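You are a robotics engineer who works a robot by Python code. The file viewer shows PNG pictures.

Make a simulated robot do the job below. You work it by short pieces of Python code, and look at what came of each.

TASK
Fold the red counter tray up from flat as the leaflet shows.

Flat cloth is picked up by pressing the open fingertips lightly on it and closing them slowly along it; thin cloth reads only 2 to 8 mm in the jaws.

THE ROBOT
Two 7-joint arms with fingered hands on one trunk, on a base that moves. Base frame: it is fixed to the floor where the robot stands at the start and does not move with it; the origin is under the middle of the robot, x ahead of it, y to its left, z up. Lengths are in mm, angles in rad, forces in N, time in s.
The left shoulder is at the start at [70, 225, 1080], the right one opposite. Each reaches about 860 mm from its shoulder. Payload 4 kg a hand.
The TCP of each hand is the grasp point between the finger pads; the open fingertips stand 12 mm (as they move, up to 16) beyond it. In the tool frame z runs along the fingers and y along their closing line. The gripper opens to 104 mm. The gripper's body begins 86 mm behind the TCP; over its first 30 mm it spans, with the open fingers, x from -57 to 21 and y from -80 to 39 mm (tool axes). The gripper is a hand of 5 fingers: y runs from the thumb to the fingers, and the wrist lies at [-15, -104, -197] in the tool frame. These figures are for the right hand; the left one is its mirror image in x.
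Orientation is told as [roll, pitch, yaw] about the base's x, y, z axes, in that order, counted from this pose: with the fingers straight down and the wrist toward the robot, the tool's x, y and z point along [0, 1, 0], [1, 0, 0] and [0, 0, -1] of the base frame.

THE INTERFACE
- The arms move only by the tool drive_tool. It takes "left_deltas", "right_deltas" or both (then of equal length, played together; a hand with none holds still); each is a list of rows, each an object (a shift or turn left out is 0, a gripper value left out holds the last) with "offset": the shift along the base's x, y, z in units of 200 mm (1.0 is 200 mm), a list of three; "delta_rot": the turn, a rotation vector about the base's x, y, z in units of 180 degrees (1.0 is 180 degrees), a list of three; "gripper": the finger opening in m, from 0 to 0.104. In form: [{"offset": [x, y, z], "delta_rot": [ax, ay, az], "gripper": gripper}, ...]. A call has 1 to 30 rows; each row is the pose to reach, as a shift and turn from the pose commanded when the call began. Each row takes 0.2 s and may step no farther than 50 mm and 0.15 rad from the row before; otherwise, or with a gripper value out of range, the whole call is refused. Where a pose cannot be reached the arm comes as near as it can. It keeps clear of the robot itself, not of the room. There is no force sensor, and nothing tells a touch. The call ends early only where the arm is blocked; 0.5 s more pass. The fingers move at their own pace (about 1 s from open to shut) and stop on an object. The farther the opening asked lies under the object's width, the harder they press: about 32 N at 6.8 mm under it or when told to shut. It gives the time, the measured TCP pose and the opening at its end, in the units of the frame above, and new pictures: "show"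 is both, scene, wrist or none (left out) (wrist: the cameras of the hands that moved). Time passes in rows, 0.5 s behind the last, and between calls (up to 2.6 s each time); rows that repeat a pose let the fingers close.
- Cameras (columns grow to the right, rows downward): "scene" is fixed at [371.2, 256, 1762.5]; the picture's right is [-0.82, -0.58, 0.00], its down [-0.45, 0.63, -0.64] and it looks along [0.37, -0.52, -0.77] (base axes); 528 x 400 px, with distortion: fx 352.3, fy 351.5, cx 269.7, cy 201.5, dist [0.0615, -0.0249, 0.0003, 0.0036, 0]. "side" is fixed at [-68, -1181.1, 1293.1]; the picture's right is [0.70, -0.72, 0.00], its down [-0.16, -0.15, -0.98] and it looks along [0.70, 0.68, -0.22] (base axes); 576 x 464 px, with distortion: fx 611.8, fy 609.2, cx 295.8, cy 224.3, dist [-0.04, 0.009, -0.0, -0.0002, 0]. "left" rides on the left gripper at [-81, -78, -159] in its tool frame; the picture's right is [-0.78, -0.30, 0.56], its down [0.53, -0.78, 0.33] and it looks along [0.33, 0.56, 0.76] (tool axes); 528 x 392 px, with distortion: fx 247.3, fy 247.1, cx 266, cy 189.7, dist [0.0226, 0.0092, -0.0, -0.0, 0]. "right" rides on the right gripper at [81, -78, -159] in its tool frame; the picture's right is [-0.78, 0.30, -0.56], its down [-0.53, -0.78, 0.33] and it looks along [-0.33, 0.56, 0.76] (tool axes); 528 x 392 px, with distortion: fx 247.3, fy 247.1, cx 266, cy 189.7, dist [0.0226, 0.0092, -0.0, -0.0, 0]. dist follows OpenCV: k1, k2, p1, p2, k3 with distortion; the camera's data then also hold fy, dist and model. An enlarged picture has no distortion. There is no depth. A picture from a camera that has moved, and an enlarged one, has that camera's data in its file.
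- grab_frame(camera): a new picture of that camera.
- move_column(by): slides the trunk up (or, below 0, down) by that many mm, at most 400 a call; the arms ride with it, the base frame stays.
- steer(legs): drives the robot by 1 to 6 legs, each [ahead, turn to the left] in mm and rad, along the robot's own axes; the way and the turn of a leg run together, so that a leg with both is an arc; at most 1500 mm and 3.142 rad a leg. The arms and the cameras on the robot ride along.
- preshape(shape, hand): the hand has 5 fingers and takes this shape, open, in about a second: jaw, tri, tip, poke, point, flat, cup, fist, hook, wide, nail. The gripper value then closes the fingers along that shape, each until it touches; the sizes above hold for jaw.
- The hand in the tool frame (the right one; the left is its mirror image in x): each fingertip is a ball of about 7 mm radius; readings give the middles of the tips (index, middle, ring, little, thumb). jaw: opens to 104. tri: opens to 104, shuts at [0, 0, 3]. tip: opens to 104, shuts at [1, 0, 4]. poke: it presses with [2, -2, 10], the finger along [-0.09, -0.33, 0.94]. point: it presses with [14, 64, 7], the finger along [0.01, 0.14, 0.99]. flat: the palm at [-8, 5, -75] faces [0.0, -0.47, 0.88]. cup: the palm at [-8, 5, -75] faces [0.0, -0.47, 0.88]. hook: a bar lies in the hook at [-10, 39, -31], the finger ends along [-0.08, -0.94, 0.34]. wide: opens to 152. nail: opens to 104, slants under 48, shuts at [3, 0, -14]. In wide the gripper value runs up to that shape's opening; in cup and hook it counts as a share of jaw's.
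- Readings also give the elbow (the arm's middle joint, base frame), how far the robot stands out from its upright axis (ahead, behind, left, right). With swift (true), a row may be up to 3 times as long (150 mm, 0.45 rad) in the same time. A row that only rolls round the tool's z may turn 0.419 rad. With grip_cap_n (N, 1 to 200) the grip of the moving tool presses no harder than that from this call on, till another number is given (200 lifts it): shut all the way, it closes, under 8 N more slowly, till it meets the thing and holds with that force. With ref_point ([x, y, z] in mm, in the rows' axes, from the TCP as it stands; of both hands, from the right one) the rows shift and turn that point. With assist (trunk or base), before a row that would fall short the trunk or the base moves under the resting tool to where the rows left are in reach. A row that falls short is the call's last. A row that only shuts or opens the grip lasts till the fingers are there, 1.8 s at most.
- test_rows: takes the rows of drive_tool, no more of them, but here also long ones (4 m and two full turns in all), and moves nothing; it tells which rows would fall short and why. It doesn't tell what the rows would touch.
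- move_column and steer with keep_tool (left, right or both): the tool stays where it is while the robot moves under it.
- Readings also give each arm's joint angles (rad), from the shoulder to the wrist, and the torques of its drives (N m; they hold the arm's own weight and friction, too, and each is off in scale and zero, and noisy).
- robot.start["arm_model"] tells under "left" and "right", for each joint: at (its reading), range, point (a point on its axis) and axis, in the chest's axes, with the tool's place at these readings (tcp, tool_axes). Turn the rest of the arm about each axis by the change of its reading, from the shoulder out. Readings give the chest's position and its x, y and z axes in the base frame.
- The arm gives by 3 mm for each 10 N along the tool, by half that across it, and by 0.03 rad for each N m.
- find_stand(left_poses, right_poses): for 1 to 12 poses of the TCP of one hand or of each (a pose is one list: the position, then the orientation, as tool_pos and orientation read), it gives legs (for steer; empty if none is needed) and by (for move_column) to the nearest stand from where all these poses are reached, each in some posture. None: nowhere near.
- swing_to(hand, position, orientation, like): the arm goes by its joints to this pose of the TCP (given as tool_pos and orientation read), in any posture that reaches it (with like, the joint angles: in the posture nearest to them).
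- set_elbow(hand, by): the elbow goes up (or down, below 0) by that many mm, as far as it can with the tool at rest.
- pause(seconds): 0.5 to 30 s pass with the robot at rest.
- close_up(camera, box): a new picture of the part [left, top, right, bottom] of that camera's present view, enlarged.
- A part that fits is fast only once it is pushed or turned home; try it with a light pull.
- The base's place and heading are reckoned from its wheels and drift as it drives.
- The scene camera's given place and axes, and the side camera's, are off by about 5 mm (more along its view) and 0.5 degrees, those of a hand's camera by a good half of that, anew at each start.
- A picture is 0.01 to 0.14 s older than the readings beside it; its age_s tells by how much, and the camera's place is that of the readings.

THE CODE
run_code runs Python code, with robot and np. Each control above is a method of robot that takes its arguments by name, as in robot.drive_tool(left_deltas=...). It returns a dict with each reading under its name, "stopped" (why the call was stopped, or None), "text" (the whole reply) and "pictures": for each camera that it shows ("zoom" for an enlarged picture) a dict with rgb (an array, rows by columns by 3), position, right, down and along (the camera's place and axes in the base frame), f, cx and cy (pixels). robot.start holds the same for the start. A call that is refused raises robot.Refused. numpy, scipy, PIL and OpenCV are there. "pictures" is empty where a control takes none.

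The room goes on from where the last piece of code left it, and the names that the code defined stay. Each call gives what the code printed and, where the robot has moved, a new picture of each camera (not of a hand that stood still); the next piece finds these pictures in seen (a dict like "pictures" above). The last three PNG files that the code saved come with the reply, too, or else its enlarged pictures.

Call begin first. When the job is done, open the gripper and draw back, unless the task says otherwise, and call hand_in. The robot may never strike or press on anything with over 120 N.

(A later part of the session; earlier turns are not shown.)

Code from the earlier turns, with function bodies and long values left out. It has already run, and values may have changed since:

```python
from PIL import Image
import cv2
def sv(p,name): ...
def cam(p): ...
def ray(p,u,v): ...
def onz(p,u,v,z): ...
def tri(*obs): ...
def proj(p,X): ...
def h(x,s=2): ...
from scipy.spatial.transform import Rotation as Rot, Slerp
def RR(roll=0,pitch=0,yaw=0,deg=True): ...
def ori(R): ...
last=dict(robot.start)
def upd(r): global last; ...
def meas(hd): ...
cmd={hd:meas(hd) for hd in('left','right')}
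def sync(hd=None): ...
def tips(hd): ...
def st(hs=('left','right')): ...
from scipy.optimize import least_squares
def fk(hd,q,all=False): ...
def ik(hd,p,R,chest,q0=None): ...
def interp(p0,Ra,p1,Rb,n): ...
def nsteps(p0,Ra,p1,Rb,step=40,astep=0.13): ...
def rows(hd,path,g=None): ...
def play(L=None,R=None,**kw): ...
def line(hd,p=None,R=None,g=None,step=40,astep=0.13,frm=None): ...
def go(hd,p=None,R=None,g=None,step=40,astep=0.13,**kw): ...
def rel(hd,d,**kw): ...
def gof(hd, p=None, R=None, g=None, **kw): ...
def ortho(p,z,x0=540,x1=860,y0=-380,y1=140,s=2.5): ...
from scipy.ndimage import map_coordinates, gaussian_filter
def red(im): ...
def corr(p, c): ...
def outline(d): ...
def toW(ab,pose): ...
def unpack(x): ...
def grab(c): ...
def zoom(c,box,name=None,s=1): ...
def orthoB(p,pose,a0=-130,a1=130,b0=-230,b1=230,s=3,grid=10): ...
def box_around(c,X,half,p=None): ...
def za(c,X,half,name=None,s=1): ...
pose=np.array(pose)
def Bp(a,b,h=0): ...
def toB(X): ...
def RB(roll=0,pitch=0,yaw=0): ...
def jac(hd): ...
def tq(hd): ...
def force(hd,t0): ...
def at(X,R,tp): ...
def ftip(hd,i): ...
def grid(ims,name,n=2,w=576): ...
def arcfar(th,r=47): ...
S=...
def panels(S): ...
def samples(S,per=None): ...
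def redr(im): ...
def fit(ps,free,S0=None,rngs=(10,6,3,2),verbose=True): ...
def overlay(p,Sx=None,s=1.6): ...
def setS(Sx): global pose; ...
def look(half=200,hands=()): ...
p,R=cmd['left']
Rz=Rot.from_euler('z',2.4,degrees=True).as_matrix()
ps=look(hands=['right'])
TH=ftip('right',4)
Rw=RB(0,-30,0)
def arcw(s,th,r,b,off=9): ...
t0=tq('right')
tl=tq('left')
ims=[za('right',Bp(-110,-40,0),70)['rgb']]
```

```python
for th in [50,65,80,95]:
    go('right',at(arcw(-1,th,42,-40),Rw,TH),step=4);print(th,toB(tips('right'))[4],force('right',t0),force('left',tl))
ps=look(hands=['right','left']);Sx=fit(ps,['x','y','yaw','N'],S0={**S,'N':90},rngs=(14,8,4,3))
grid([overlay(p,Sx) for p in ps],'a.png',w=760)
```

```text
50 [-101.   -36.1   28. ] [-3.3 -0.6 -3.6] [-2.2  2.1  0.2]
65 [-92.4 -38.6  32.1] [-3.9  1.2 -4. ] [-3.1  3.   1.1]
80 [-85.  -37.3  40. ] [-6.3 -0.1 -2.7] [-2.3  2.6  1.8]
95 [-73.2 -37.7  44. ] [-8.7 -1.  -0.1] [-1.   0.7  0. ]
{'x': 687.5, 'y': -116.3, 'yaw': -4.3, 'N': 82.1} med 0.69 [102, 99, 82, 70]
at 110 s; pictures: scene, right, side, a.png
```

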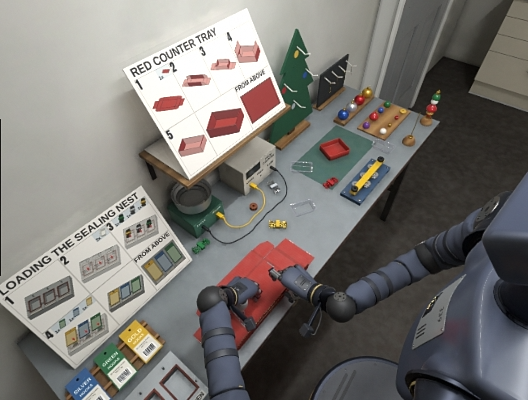

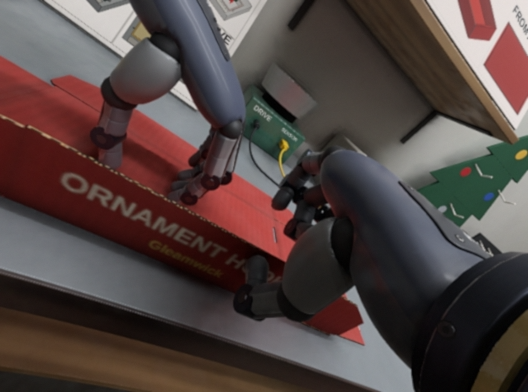

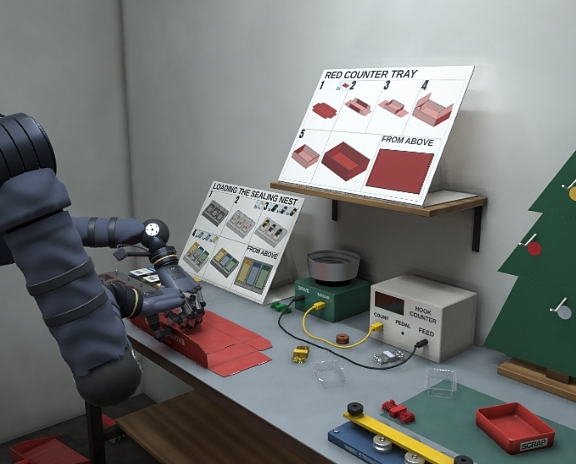

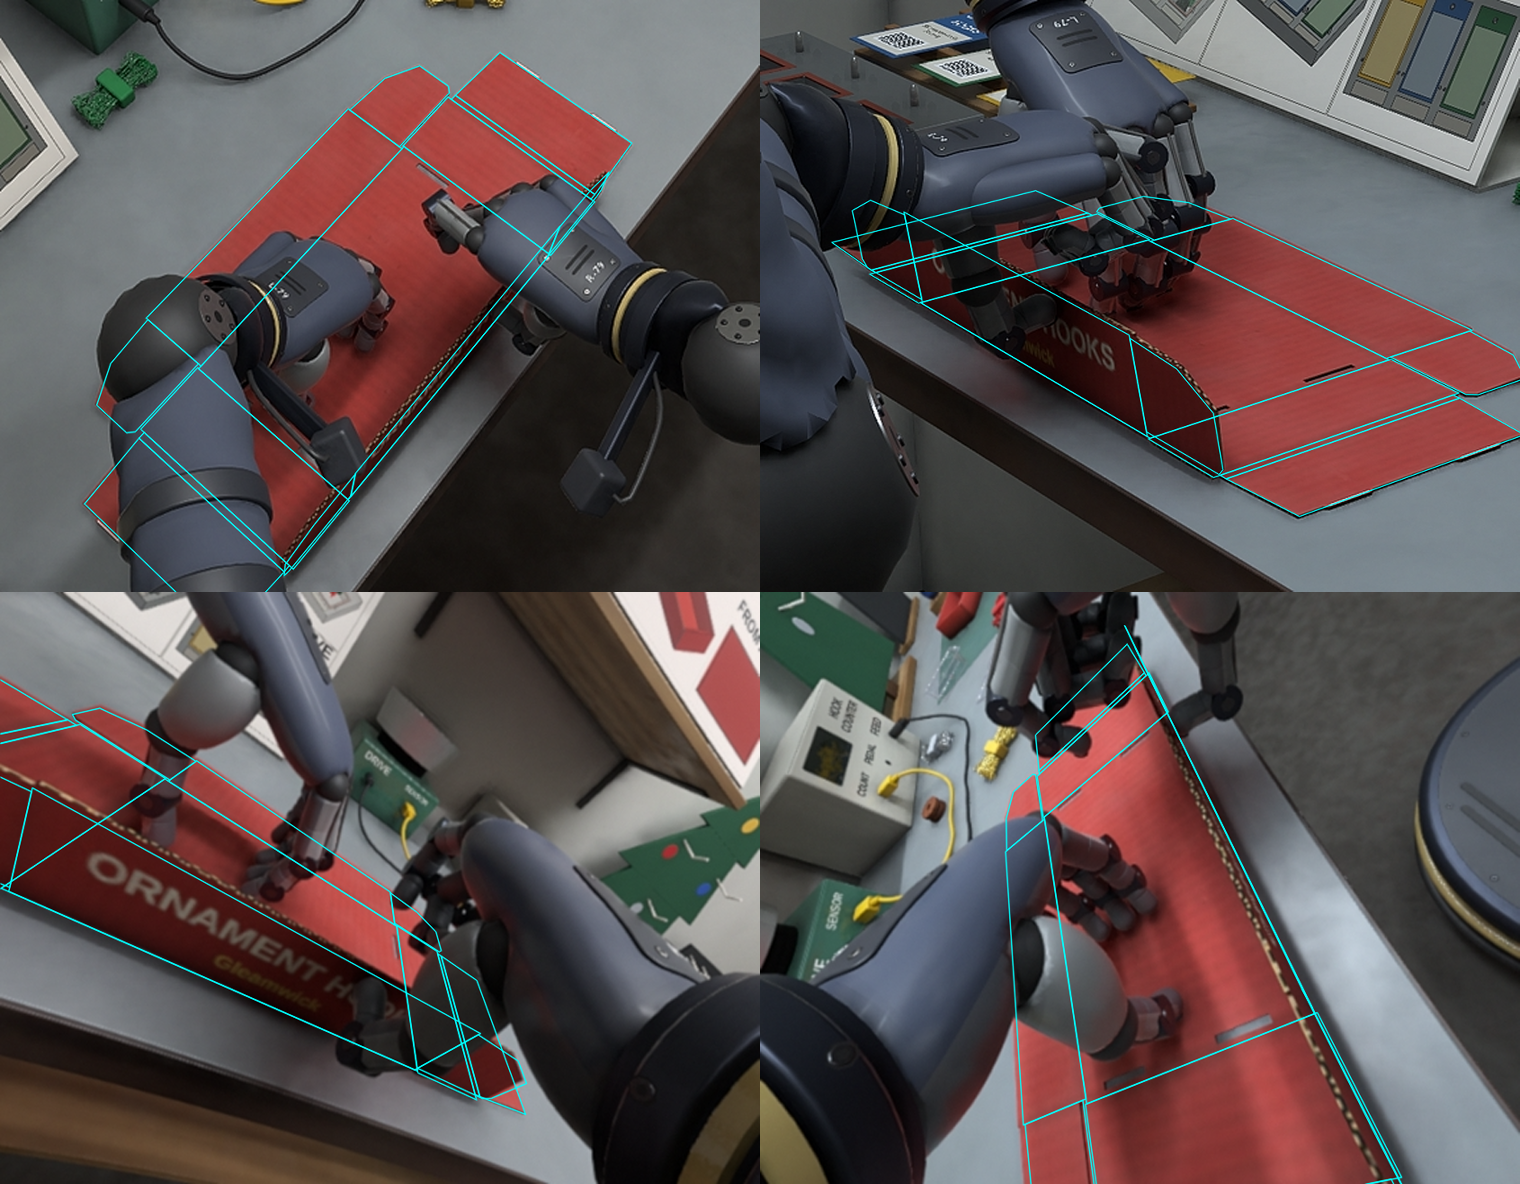

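```python
setS(Sx);Rw=RB(0,-30,0)
for th in [100,110,120]:
    go('right',at(arcw(-1,th,42,-40),Rw,TH),step=4);print(th,toB(tips('right'))[4],force('right',t0),force('left',tl))
a1=za('left',Bp(-50,40,25),110);a2=za('side',Bp(-50,-100,25),70)
S1=fit([a1,a2],['x','y','yaw','N'],S0={**S,'N':115},rngs=(8,4,3))
play(R=[(at(arcw(-1,th,42,-40),Rw,TH),Rw) for th in range(115,45,-7)]);go('right',at(Bp(-135,-40,40),Rw,TH))
ps=look(hands=['right','left']);Sx=fit(ps,['x','y','yaw','N'],S0={**S,'N':80},rngs=(14,8,4,3))
grid([overlay(a1,S1),overlay(a2,S1)]+[overlay(p,Sx) for p in ps],'a.png',w=700)
```

```text
100 [-70.6 -35.2  44.2] [-8.9 -0.4  1.3] [-2.7  1.4  0.9]
110 [-61.5 -33.6  45. ] [-9.3 -0.5 -0.2] [ 0.5  0.2 -0.9]
120 [-53.5 -35.4  42.6] [-12.1  -1.4   3.6] [-0.5  1.4  0.7]
{'x': 690.5, 'y': -118.3, 'yaw': -3.8, 'N': 118.3} med 0.73 [68, 57]
{'x': 689.4, 'y': -116.2, 'yaw': -3.6, 'N': 75.0} med 0.79 [83, 99, 82, 46]
at 116 s; pictures: scene, right, side, a.png
```

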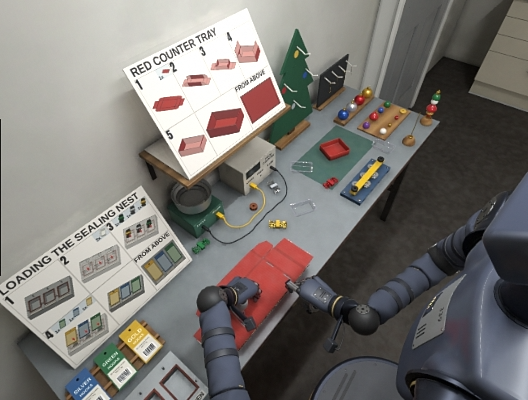

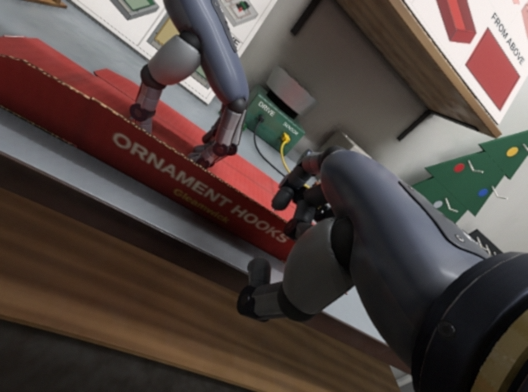

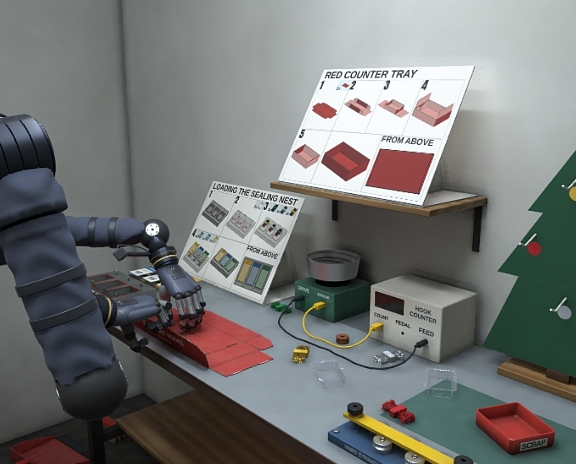

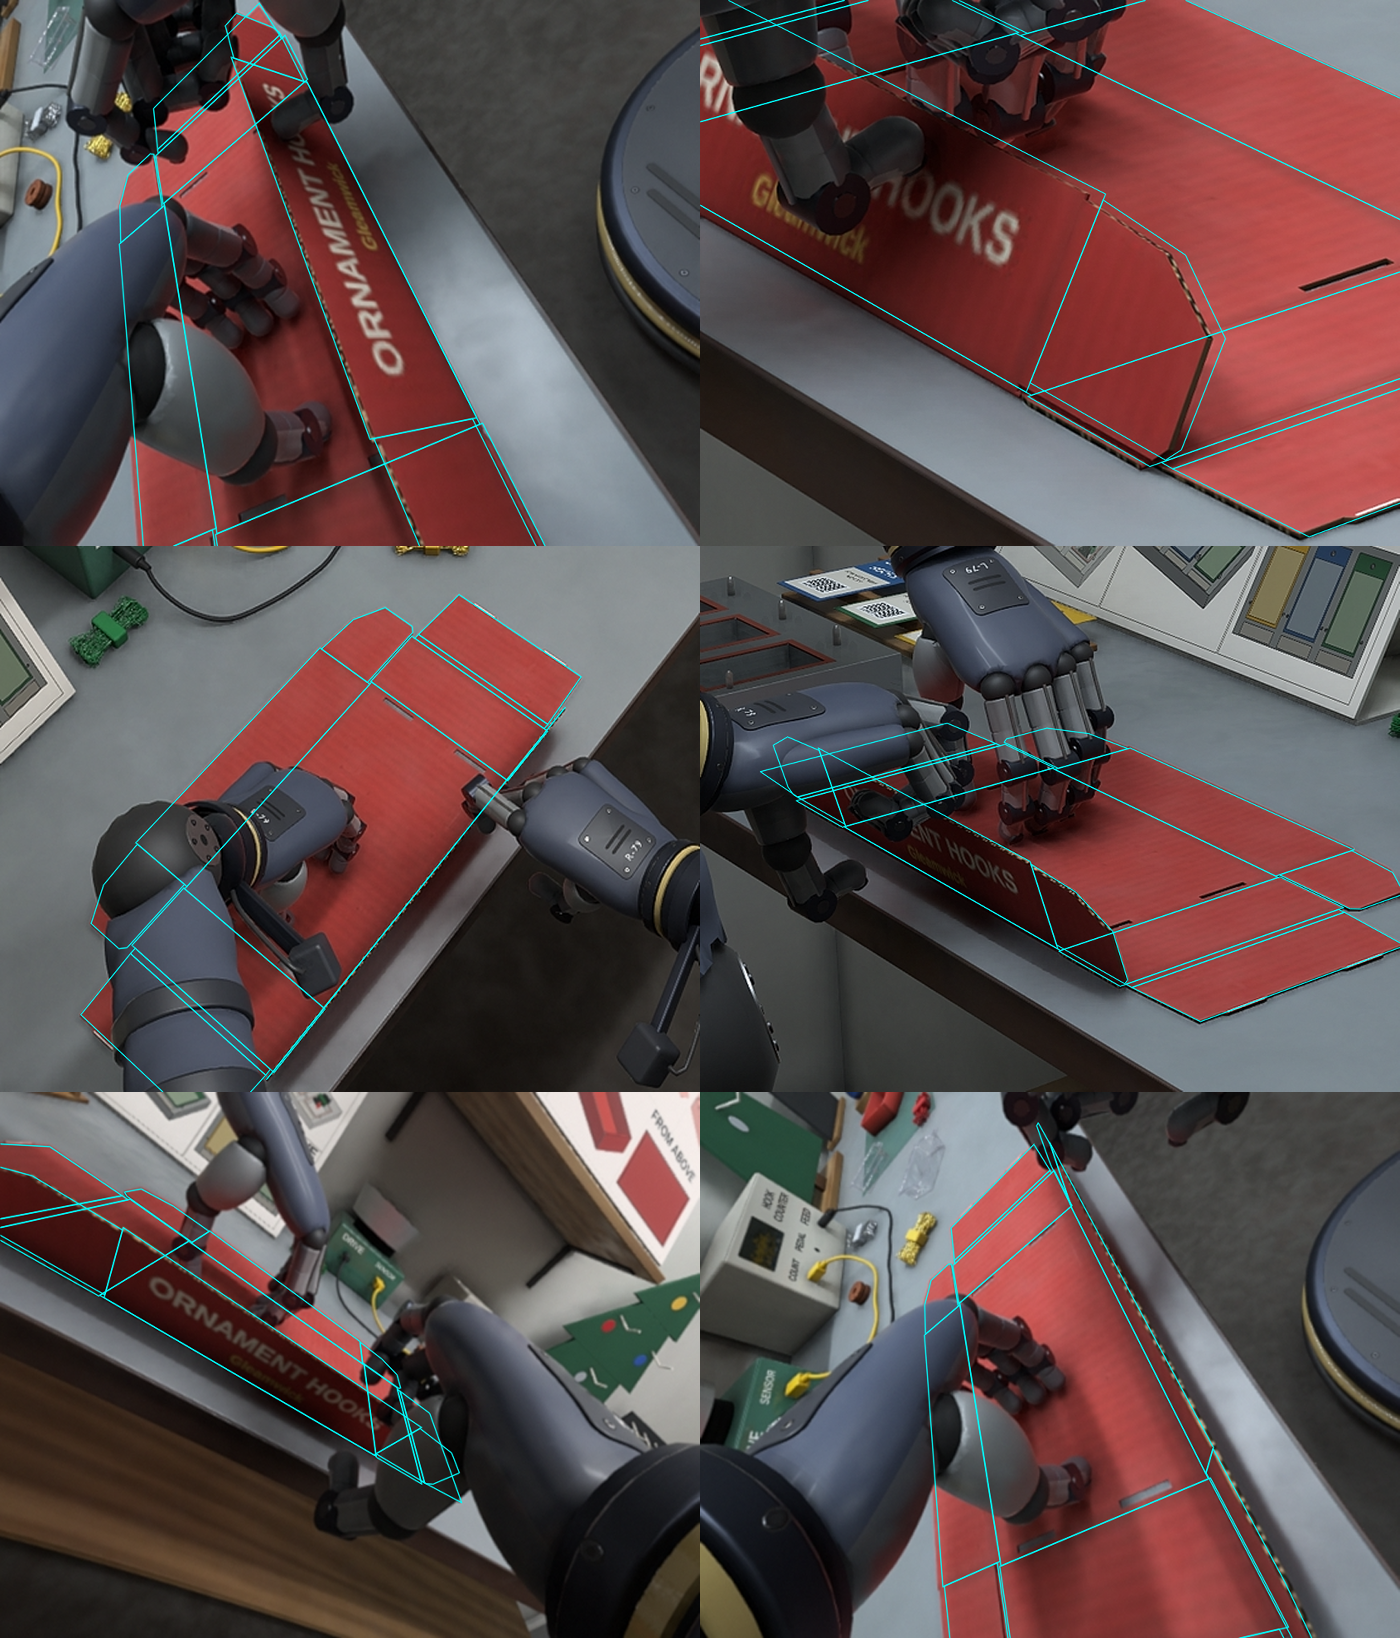

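```python
setS(Sx);Rw=RB(0,-30,0)
print(toB(tips('left')))
rel('left',[0,0,14]);gof('left',Bp(12,50,20),RB(0,0,-90),g=56);tl=tq('left');go('left',Bp(12,50,5.5),step=4);print(toB(tips('left')),force('left',tl))
def sweep(hd,R,tp,pts,**kw):
    pa=[];prev=cmd[hd]
    for X in pts:
        seg=line(hd,at(X,R,tp),R,frm=prev,**kw);pa+=seg;prev=seg[-1]
    return play(L=pa) if hd=='left' else play(R=pa)
sweep('right',Rw,TH,[arcw(-1,th,43,-35) for th in [60,75,85,95,105,115,122,128,134]],step=7)
print(toB(tips('right'))[4],force('right',t0))
a1=za('left',Bp(-50,40,25),110);a2=za('side',Bp(-50,-100,25),70)
S1=fit([a1,a2,za('scene',Bp(0,0,0),200)],['x','y','yaw','N'],S0={**S,'N':130},rngs=(8,4,3))
sweep('right',Rw,TH,[arcw(-1,th,43,-35) for th in [120,100,80,60]]+[Bp(-125,-35,45)],step=10)
ps=look(hands=['right','left']);Sx=fit(ps,['x','y','yaw','N'],S0={**S,'N':85},rngs=(10,6,4,3))
grid([overlay(a1,S1),overlay(a2,S1)]+[overlay(p,Sx) for p in ps],'a.png',w=700)
```

```text
[[-9.9 27.3  8.3]
 [ 7.1 28.4  8.3]
 [24.  27.9 11.9]
 [39.4 26.6 25. ]
 [-5.1 82.6  9. ]]
[[ 6.2 18.7  7.9]
 [23.4 15.7  8.3]
 [40.7 14.5 12.2]
 [55.5 12.8 24.4]
 [13.2 87.8  8.9]] [-1.9  1.2 14.9]
[-45.4 -35.1  37. ] [-12.5  -1.8   2.8]
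{'x': 688.7, 'y': -115.7, 'yaw': -3.4, 'N': 131.0} med 0.54 [57, 57, 91]
{'x': 687.9, 'y': -115.4, 'yaw': -3.3, 'N': 89.3} med 0.74 [111, 109, 92, 83]
at 127 s; pictures: scene, right, left, side, a.png
```

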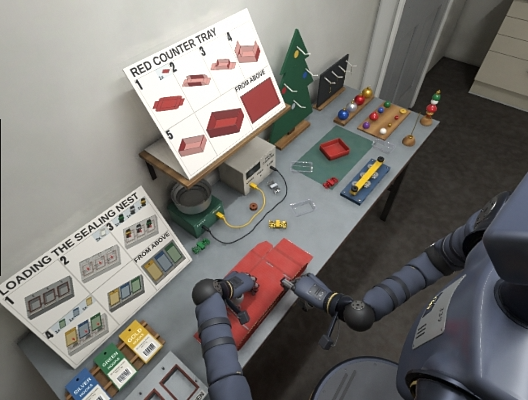

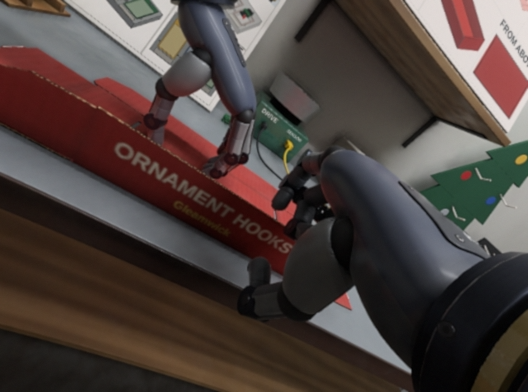

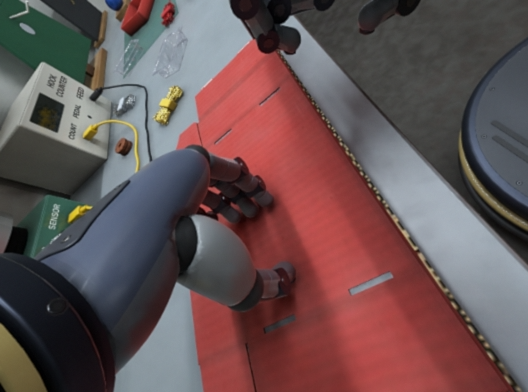

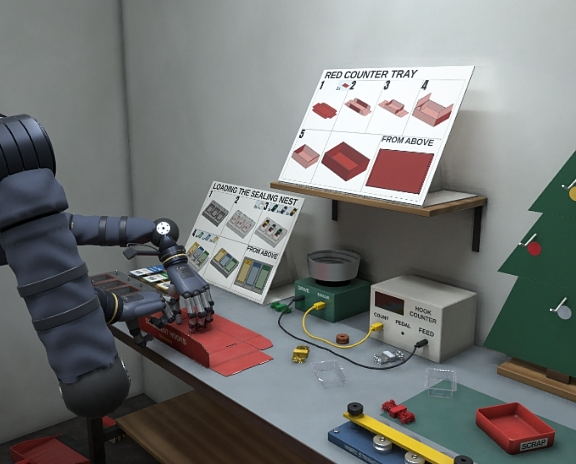

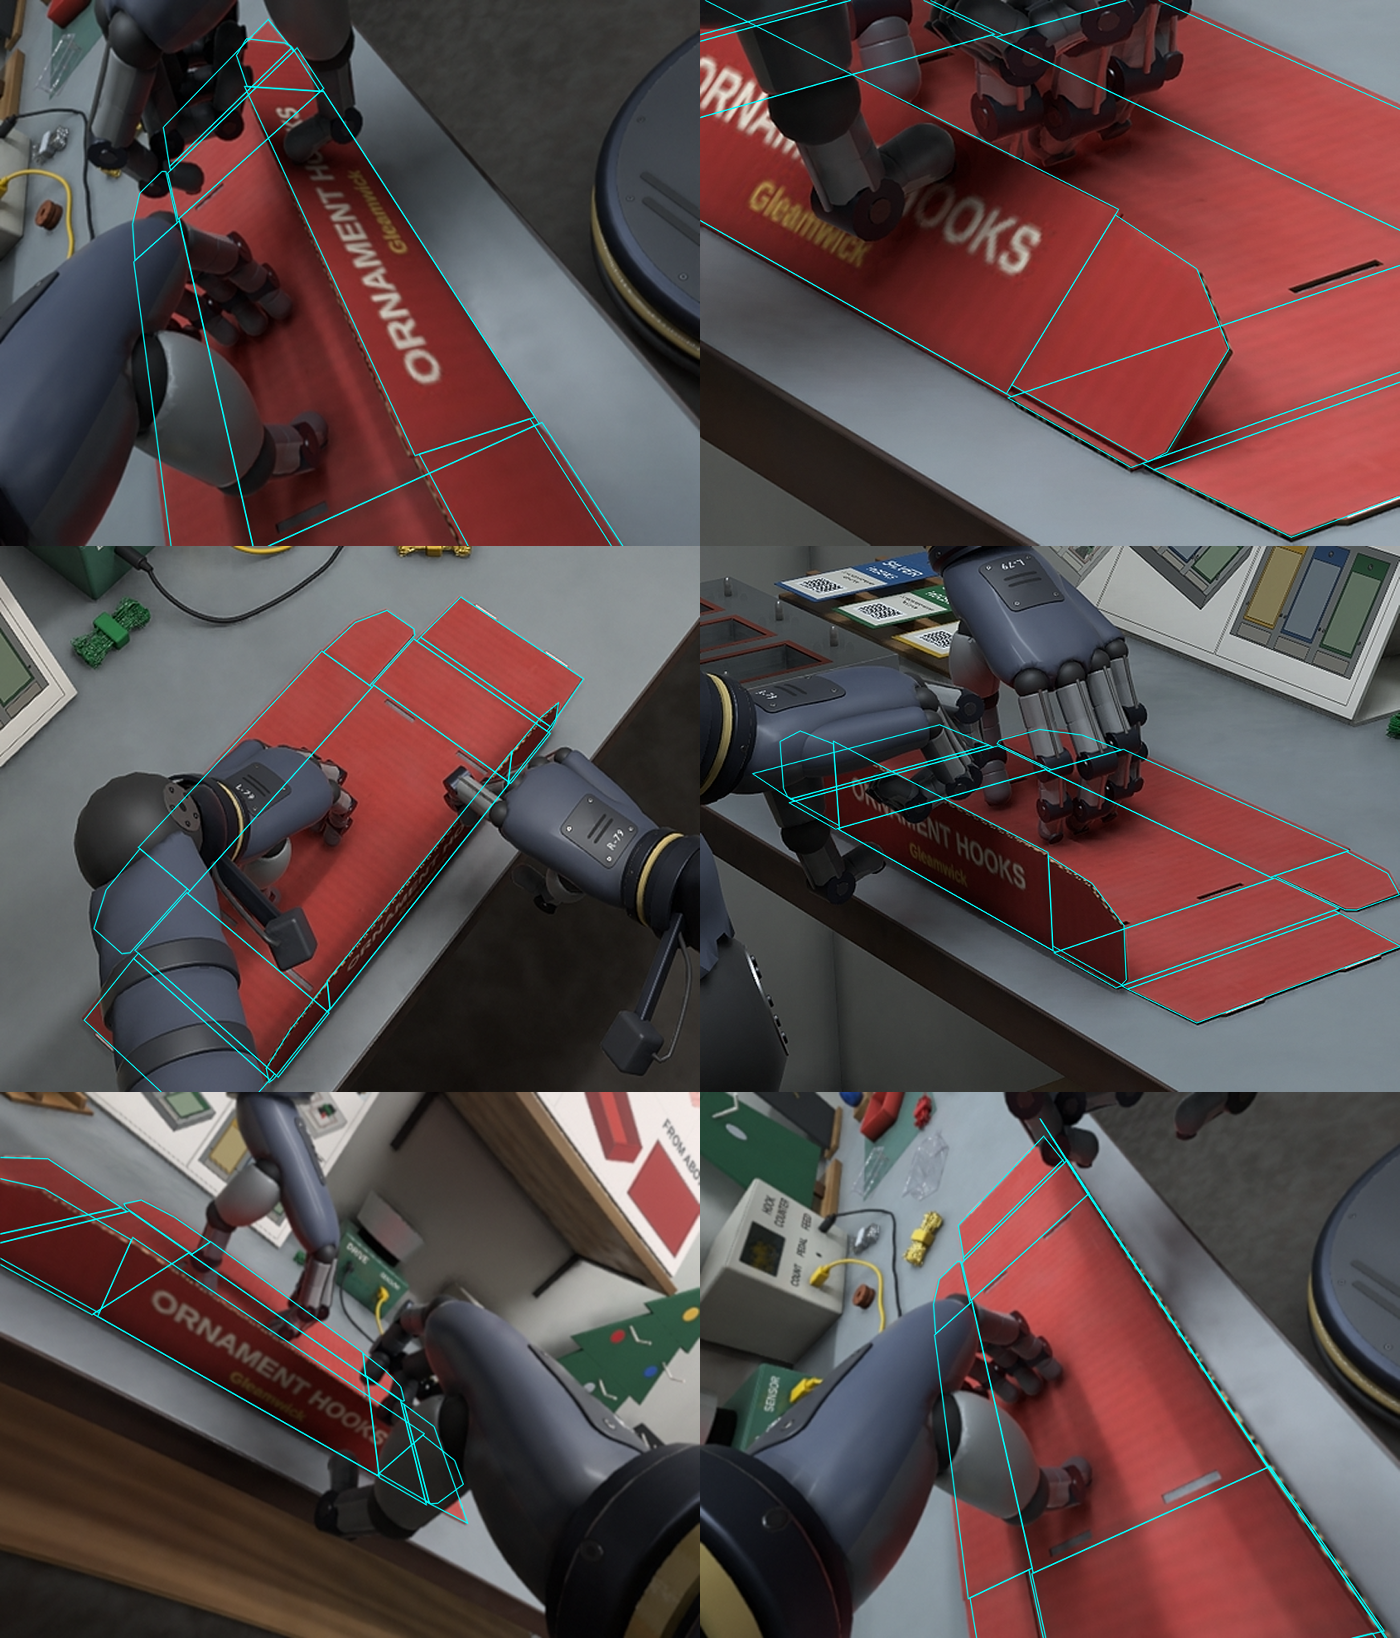

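```python
setS(Sx)
go('right',at(Bp(-125,-35,110),Rw,TH));gof('right',Bp(110,-90,110),RB(0,10,0))
r=upd(robot.preshape(shape='hook',hand='right'));print(last['right_fingertips'],last['right_opening'])
ims=[za('side',meas('right')[0]+[0,0,40],80)['rgb'],za('scene',meas('right')[0]+[0,0,40],80)['rgb']]
go('right',g=80);print(last['right_fingertips'],last['right_opening'])
ims+=[za('side',meas('right')[0]+[0,0,40],80)['rgb'],grab('right')['rgb']]
grid(ims,'a.png',w=700)
```

```text
[[7.8, 33.2, -15.8], [-11.2, 38.6, -11.0], [-28.8, 33.6, -13.9], [-47.2, 24.8, -27.9], [49.5, 50.1, -43.8]] 40.3
[[7.9, 20.1, -23.7], [-10.0, 21.8, -18.9], [-27.4, 17.3, -24.3], [-45.4, 11.9, -36.7], [45.6, 49.6, -42.0]] 29.6
at 133 s; pictures: scene, right, side, a.png
```

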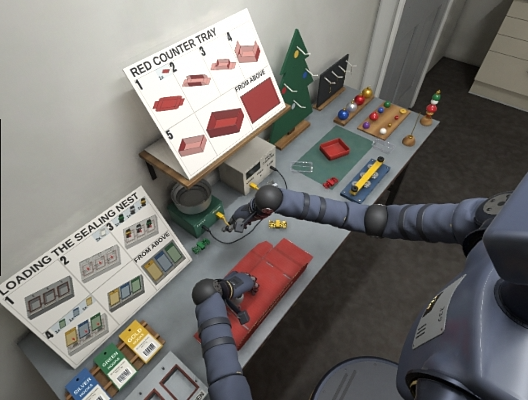

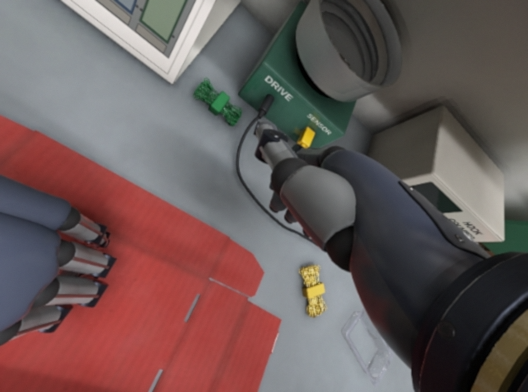

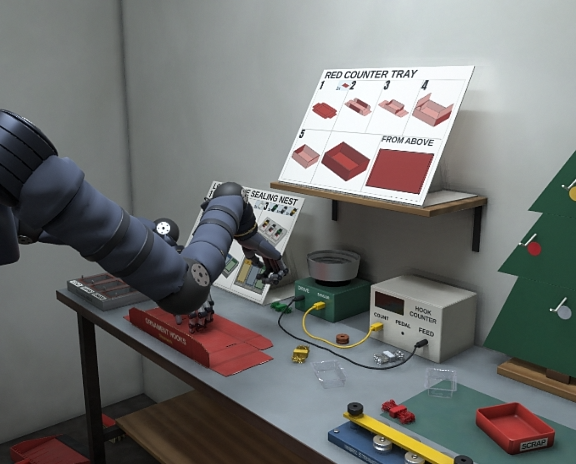

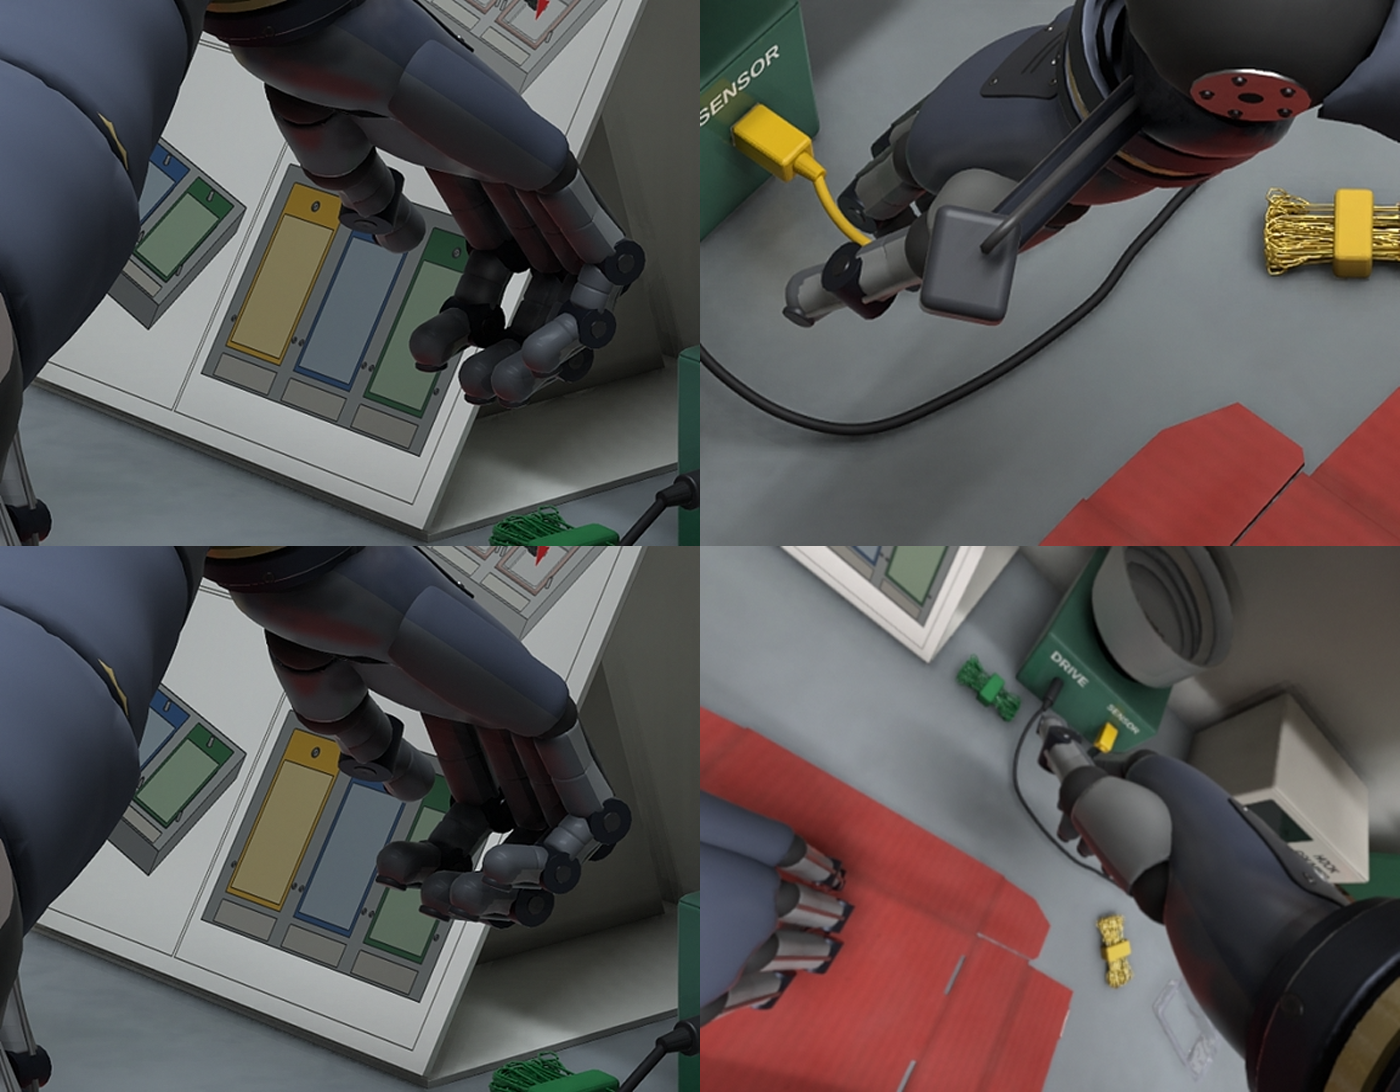

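```python
go('right',g=104)
rel('left',[0,0,75],step=15)
ps=look();setS(fit(ps,['x','y','yaw','N'],rngs=(6,4,3)))
gof('left',Bp(-66.3,25,90),RB(0,0,0),g=46)
gof('left',Bp(-66.3,25,27),step=12)
st();print(toB(tips('left')))
Image.fromarray(orthoB(za('scene',Bp(100,-50,0),200),pose,60,300,-260,120,s=2.5,grid=20)).save('b.png')
grid([za('left',Bp(-66,25,30),70)['rgb'],za('side',Bp(-66,25,30),70)['rgb']],'a.png')
```

```text
{'x': 688.0, 'y': -115.9, 'yaw': -3.3, 'N': 87.4} med 0.53 [111, 134]
left pos [622.8 -87.2 767.6] err [-0.5 -0.1 -0.9] ori [ 0.   0.  -3.3] open 45.5 jaw q [0.386, 0.332, -1.002, 1.904, -0.028, -1.459, 0.99]
right pos [ 792.4 -210.   851.2] err [-0.1  1.6 -0.3] ori [-0.1 10.1 -3.4] open 39.8 hook q [0.766, 0.178, -0.653, 1.395, 0.295, -1.55, 0.646]
[[-36.3  18.6  22. ]
 [-36.7  35.9  21.9]
 [-36.1  53.5  26. ]
 [-33.8  67.1  37.9]
 [-97.5  24.7  23.6]]
at 141 s; pictures: scene, right, left, side, b.png, a.png
```

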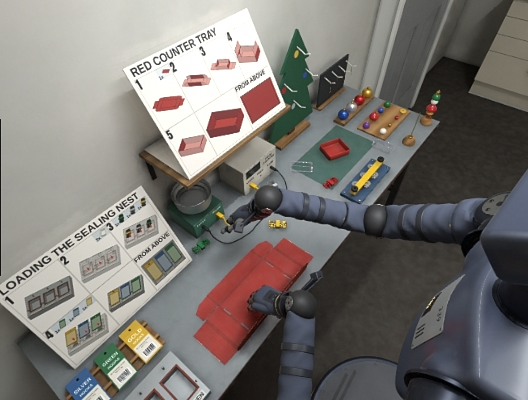

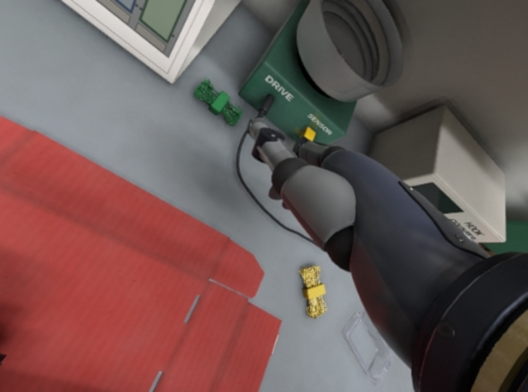

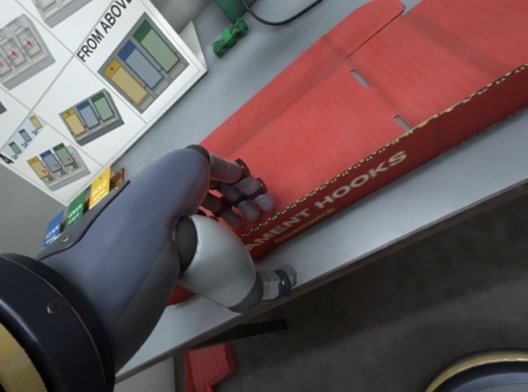

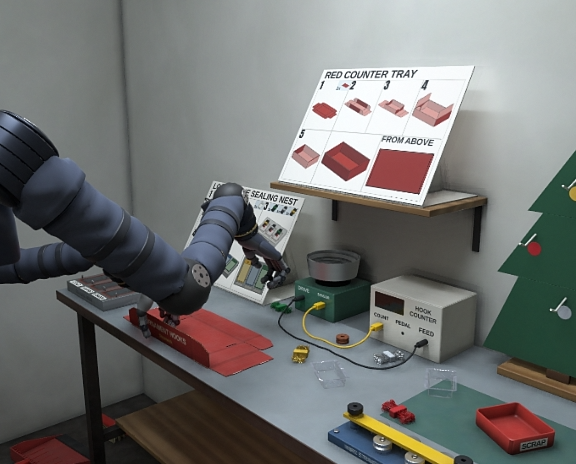

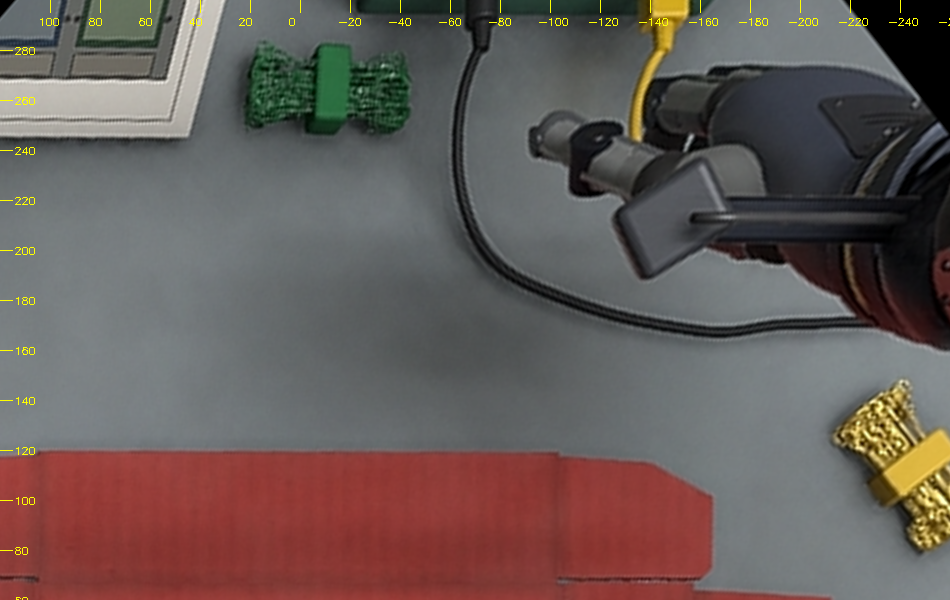

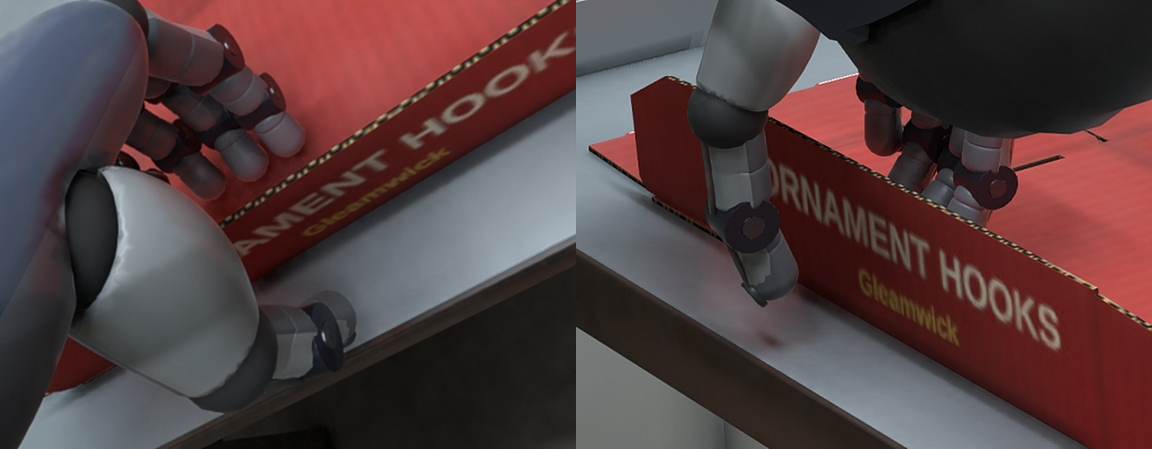

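```python
go('left',Bp(-67.5,25,27))
go('left',g=14);go('left',g=0,grip_cap_n=16);go('left');st(['left']);print(toB(tips('left')))
def rot_about(hd,X,axis,deg,n=None,frm=None,lift=0):
    p,R=(frm or cmd[hd])[:2];n=n or max(1,int(np.ceil(abs(deg)/3)));out=[]
    for i in range(n):
        Q=Rot.from_rotvec(np.array(axis,float)/np.linalg.norm(axis)*np.radians(deg)*(i+1)/n).as_matrix()
        out.append((X+Q@(p-X)+np.array([0,0,lift*(i+1)/n]),Q@R))
    return out
ea=Bp(1,0)-Bp(0,0);eb=Bp(0,1)-Bp(0,0);Lflat=cmd['left']
play(L=rot_about('left',Bp(-66.3,0,0),eb,-22,lift=2))
ps=look(hands=['right'])
Sx=fit(ps,['x','y','z','yaw','rx','ry','N','F'],S0={**S,'ry':-13,'x':S['x']-2,'z':S['z']+16,'N':82},rngs=(20,14,8,4,3))
grid([overlay(p,Sx) for p in ps],'a.png',w=700)
```

```text
left pos [623.  -85.6 767.9] err [ 0.9  1.4 -0.6] ori [ 0.   0.  -3.3] open 0.3 jaw q [0.386, 0.332, -1.0, 1.908, -0.028, -1.461, 0.99]
[[-60.8  19.9  22.5]
 [-62.3  37.6  23.5]
 [-64.4  53.2  26.4]
 [-63.7  69.4  39. ]
 [-72.8  25.1  24.9]]
{'x': 686.7, 'y': -105.6, 'z': 743.2, 'yaw': 5.9, 'rx': -0.3, 'ry': -2.8, 'N': 80.0, 'F': -3.7} med 0.49 [101, 99, 47]
at 147 s; pictures: scene, left, side, a.png
```

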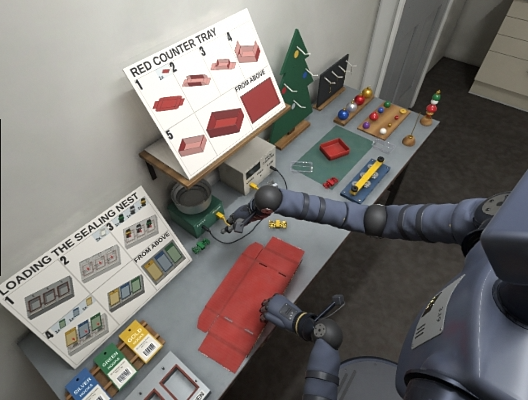

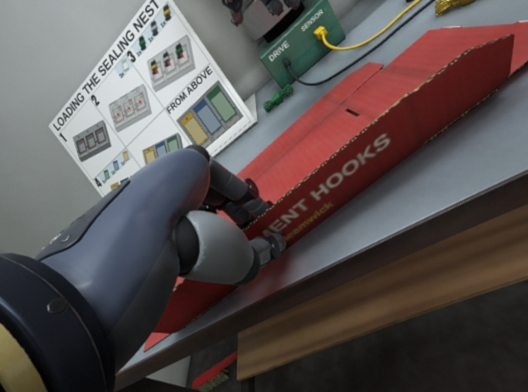

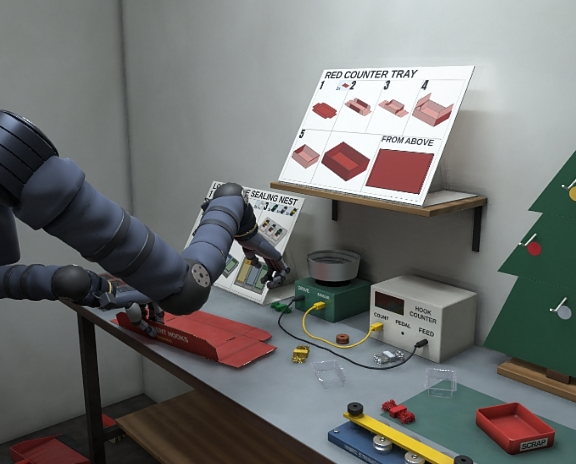

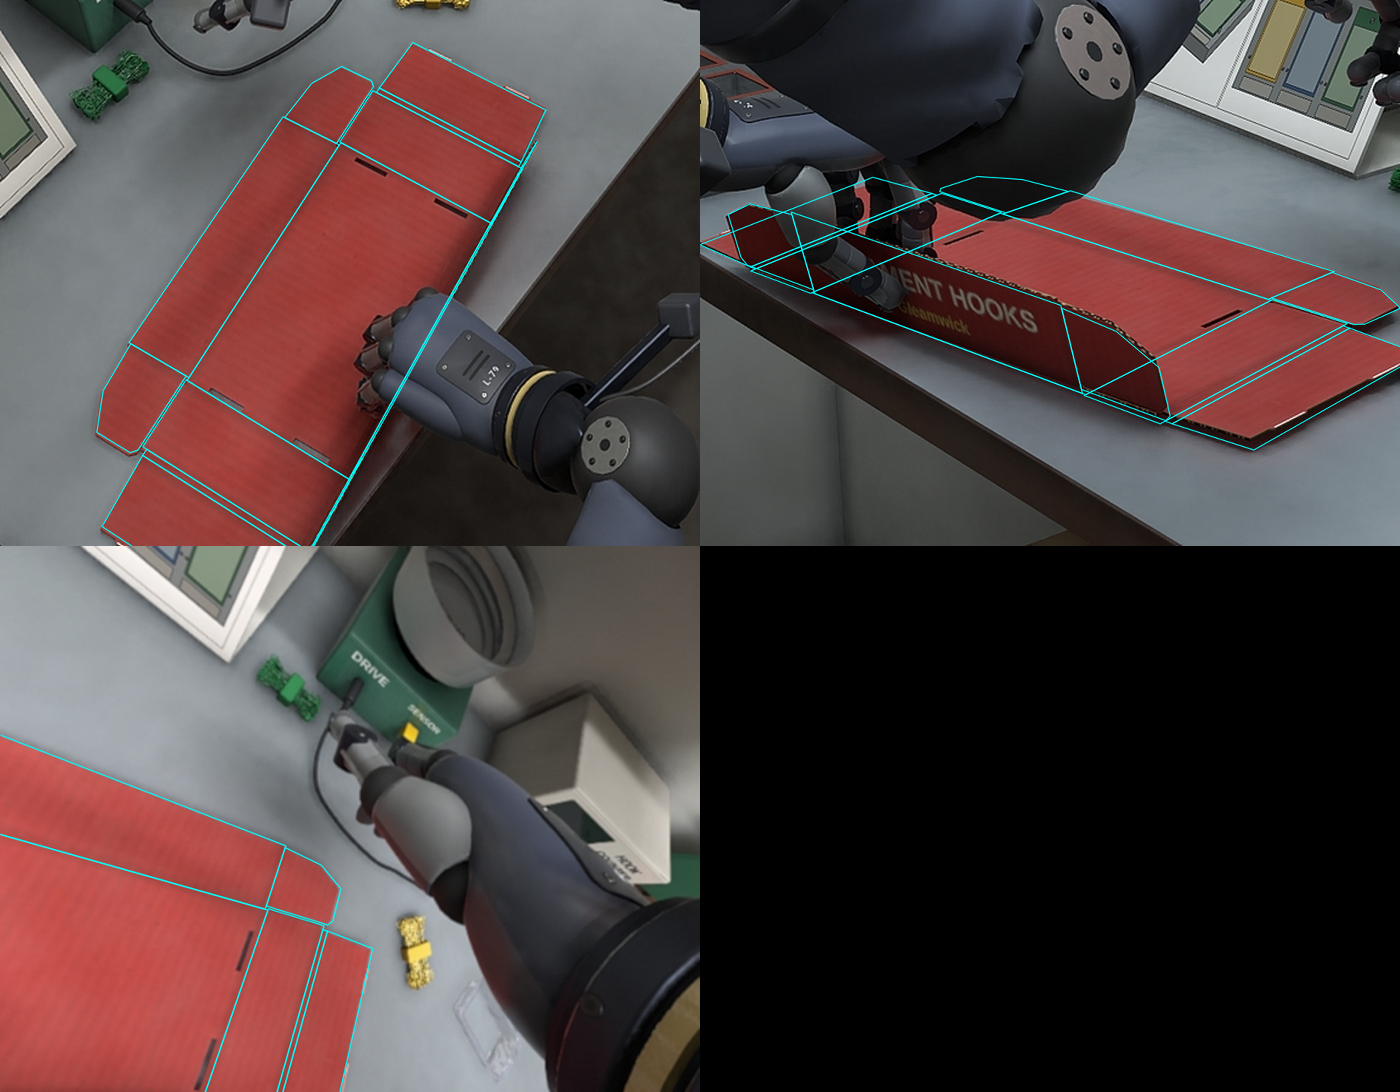

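```python
play(L=rot_about('left',cmd['left'][0],[0,0,1],-9))
play(L=rot_about('left',Bp(-66.3,0,3),eb,-12,lift=1))
st(['left'])
ps=look(hands=['right','left'])
S0=dict(S);S0.update(ry=-12,z=757,N=80,x=S['x']-2,F=-1)
Sx=fit(ps[:3],['x','y','z','yaw','rx','ry','N'],S0=S0,rngs=(20,14,8,6,4,3))
grid([overlay(p,Sx) for p in ps],'a.png',w=700)
```

```text
left pos [607.8 -86.1 767.4] err [0.4 0.  1.2] ori [  2.6 -33.7 -13.6] open 0.3 jaw q [0.168, 0.503, -1.176, 1.932, -0.86, -1.009, 1.368]
{'x': 683.3, 'y': -112.9, 'z': 749.3, 'yaw': -2.2, 'rx': -1.5, 'ry': -9.9, 'N': 76.9} med 0.47 [99, 81, 45]
at 149 s; pictures: scene, left, side, a.png
```

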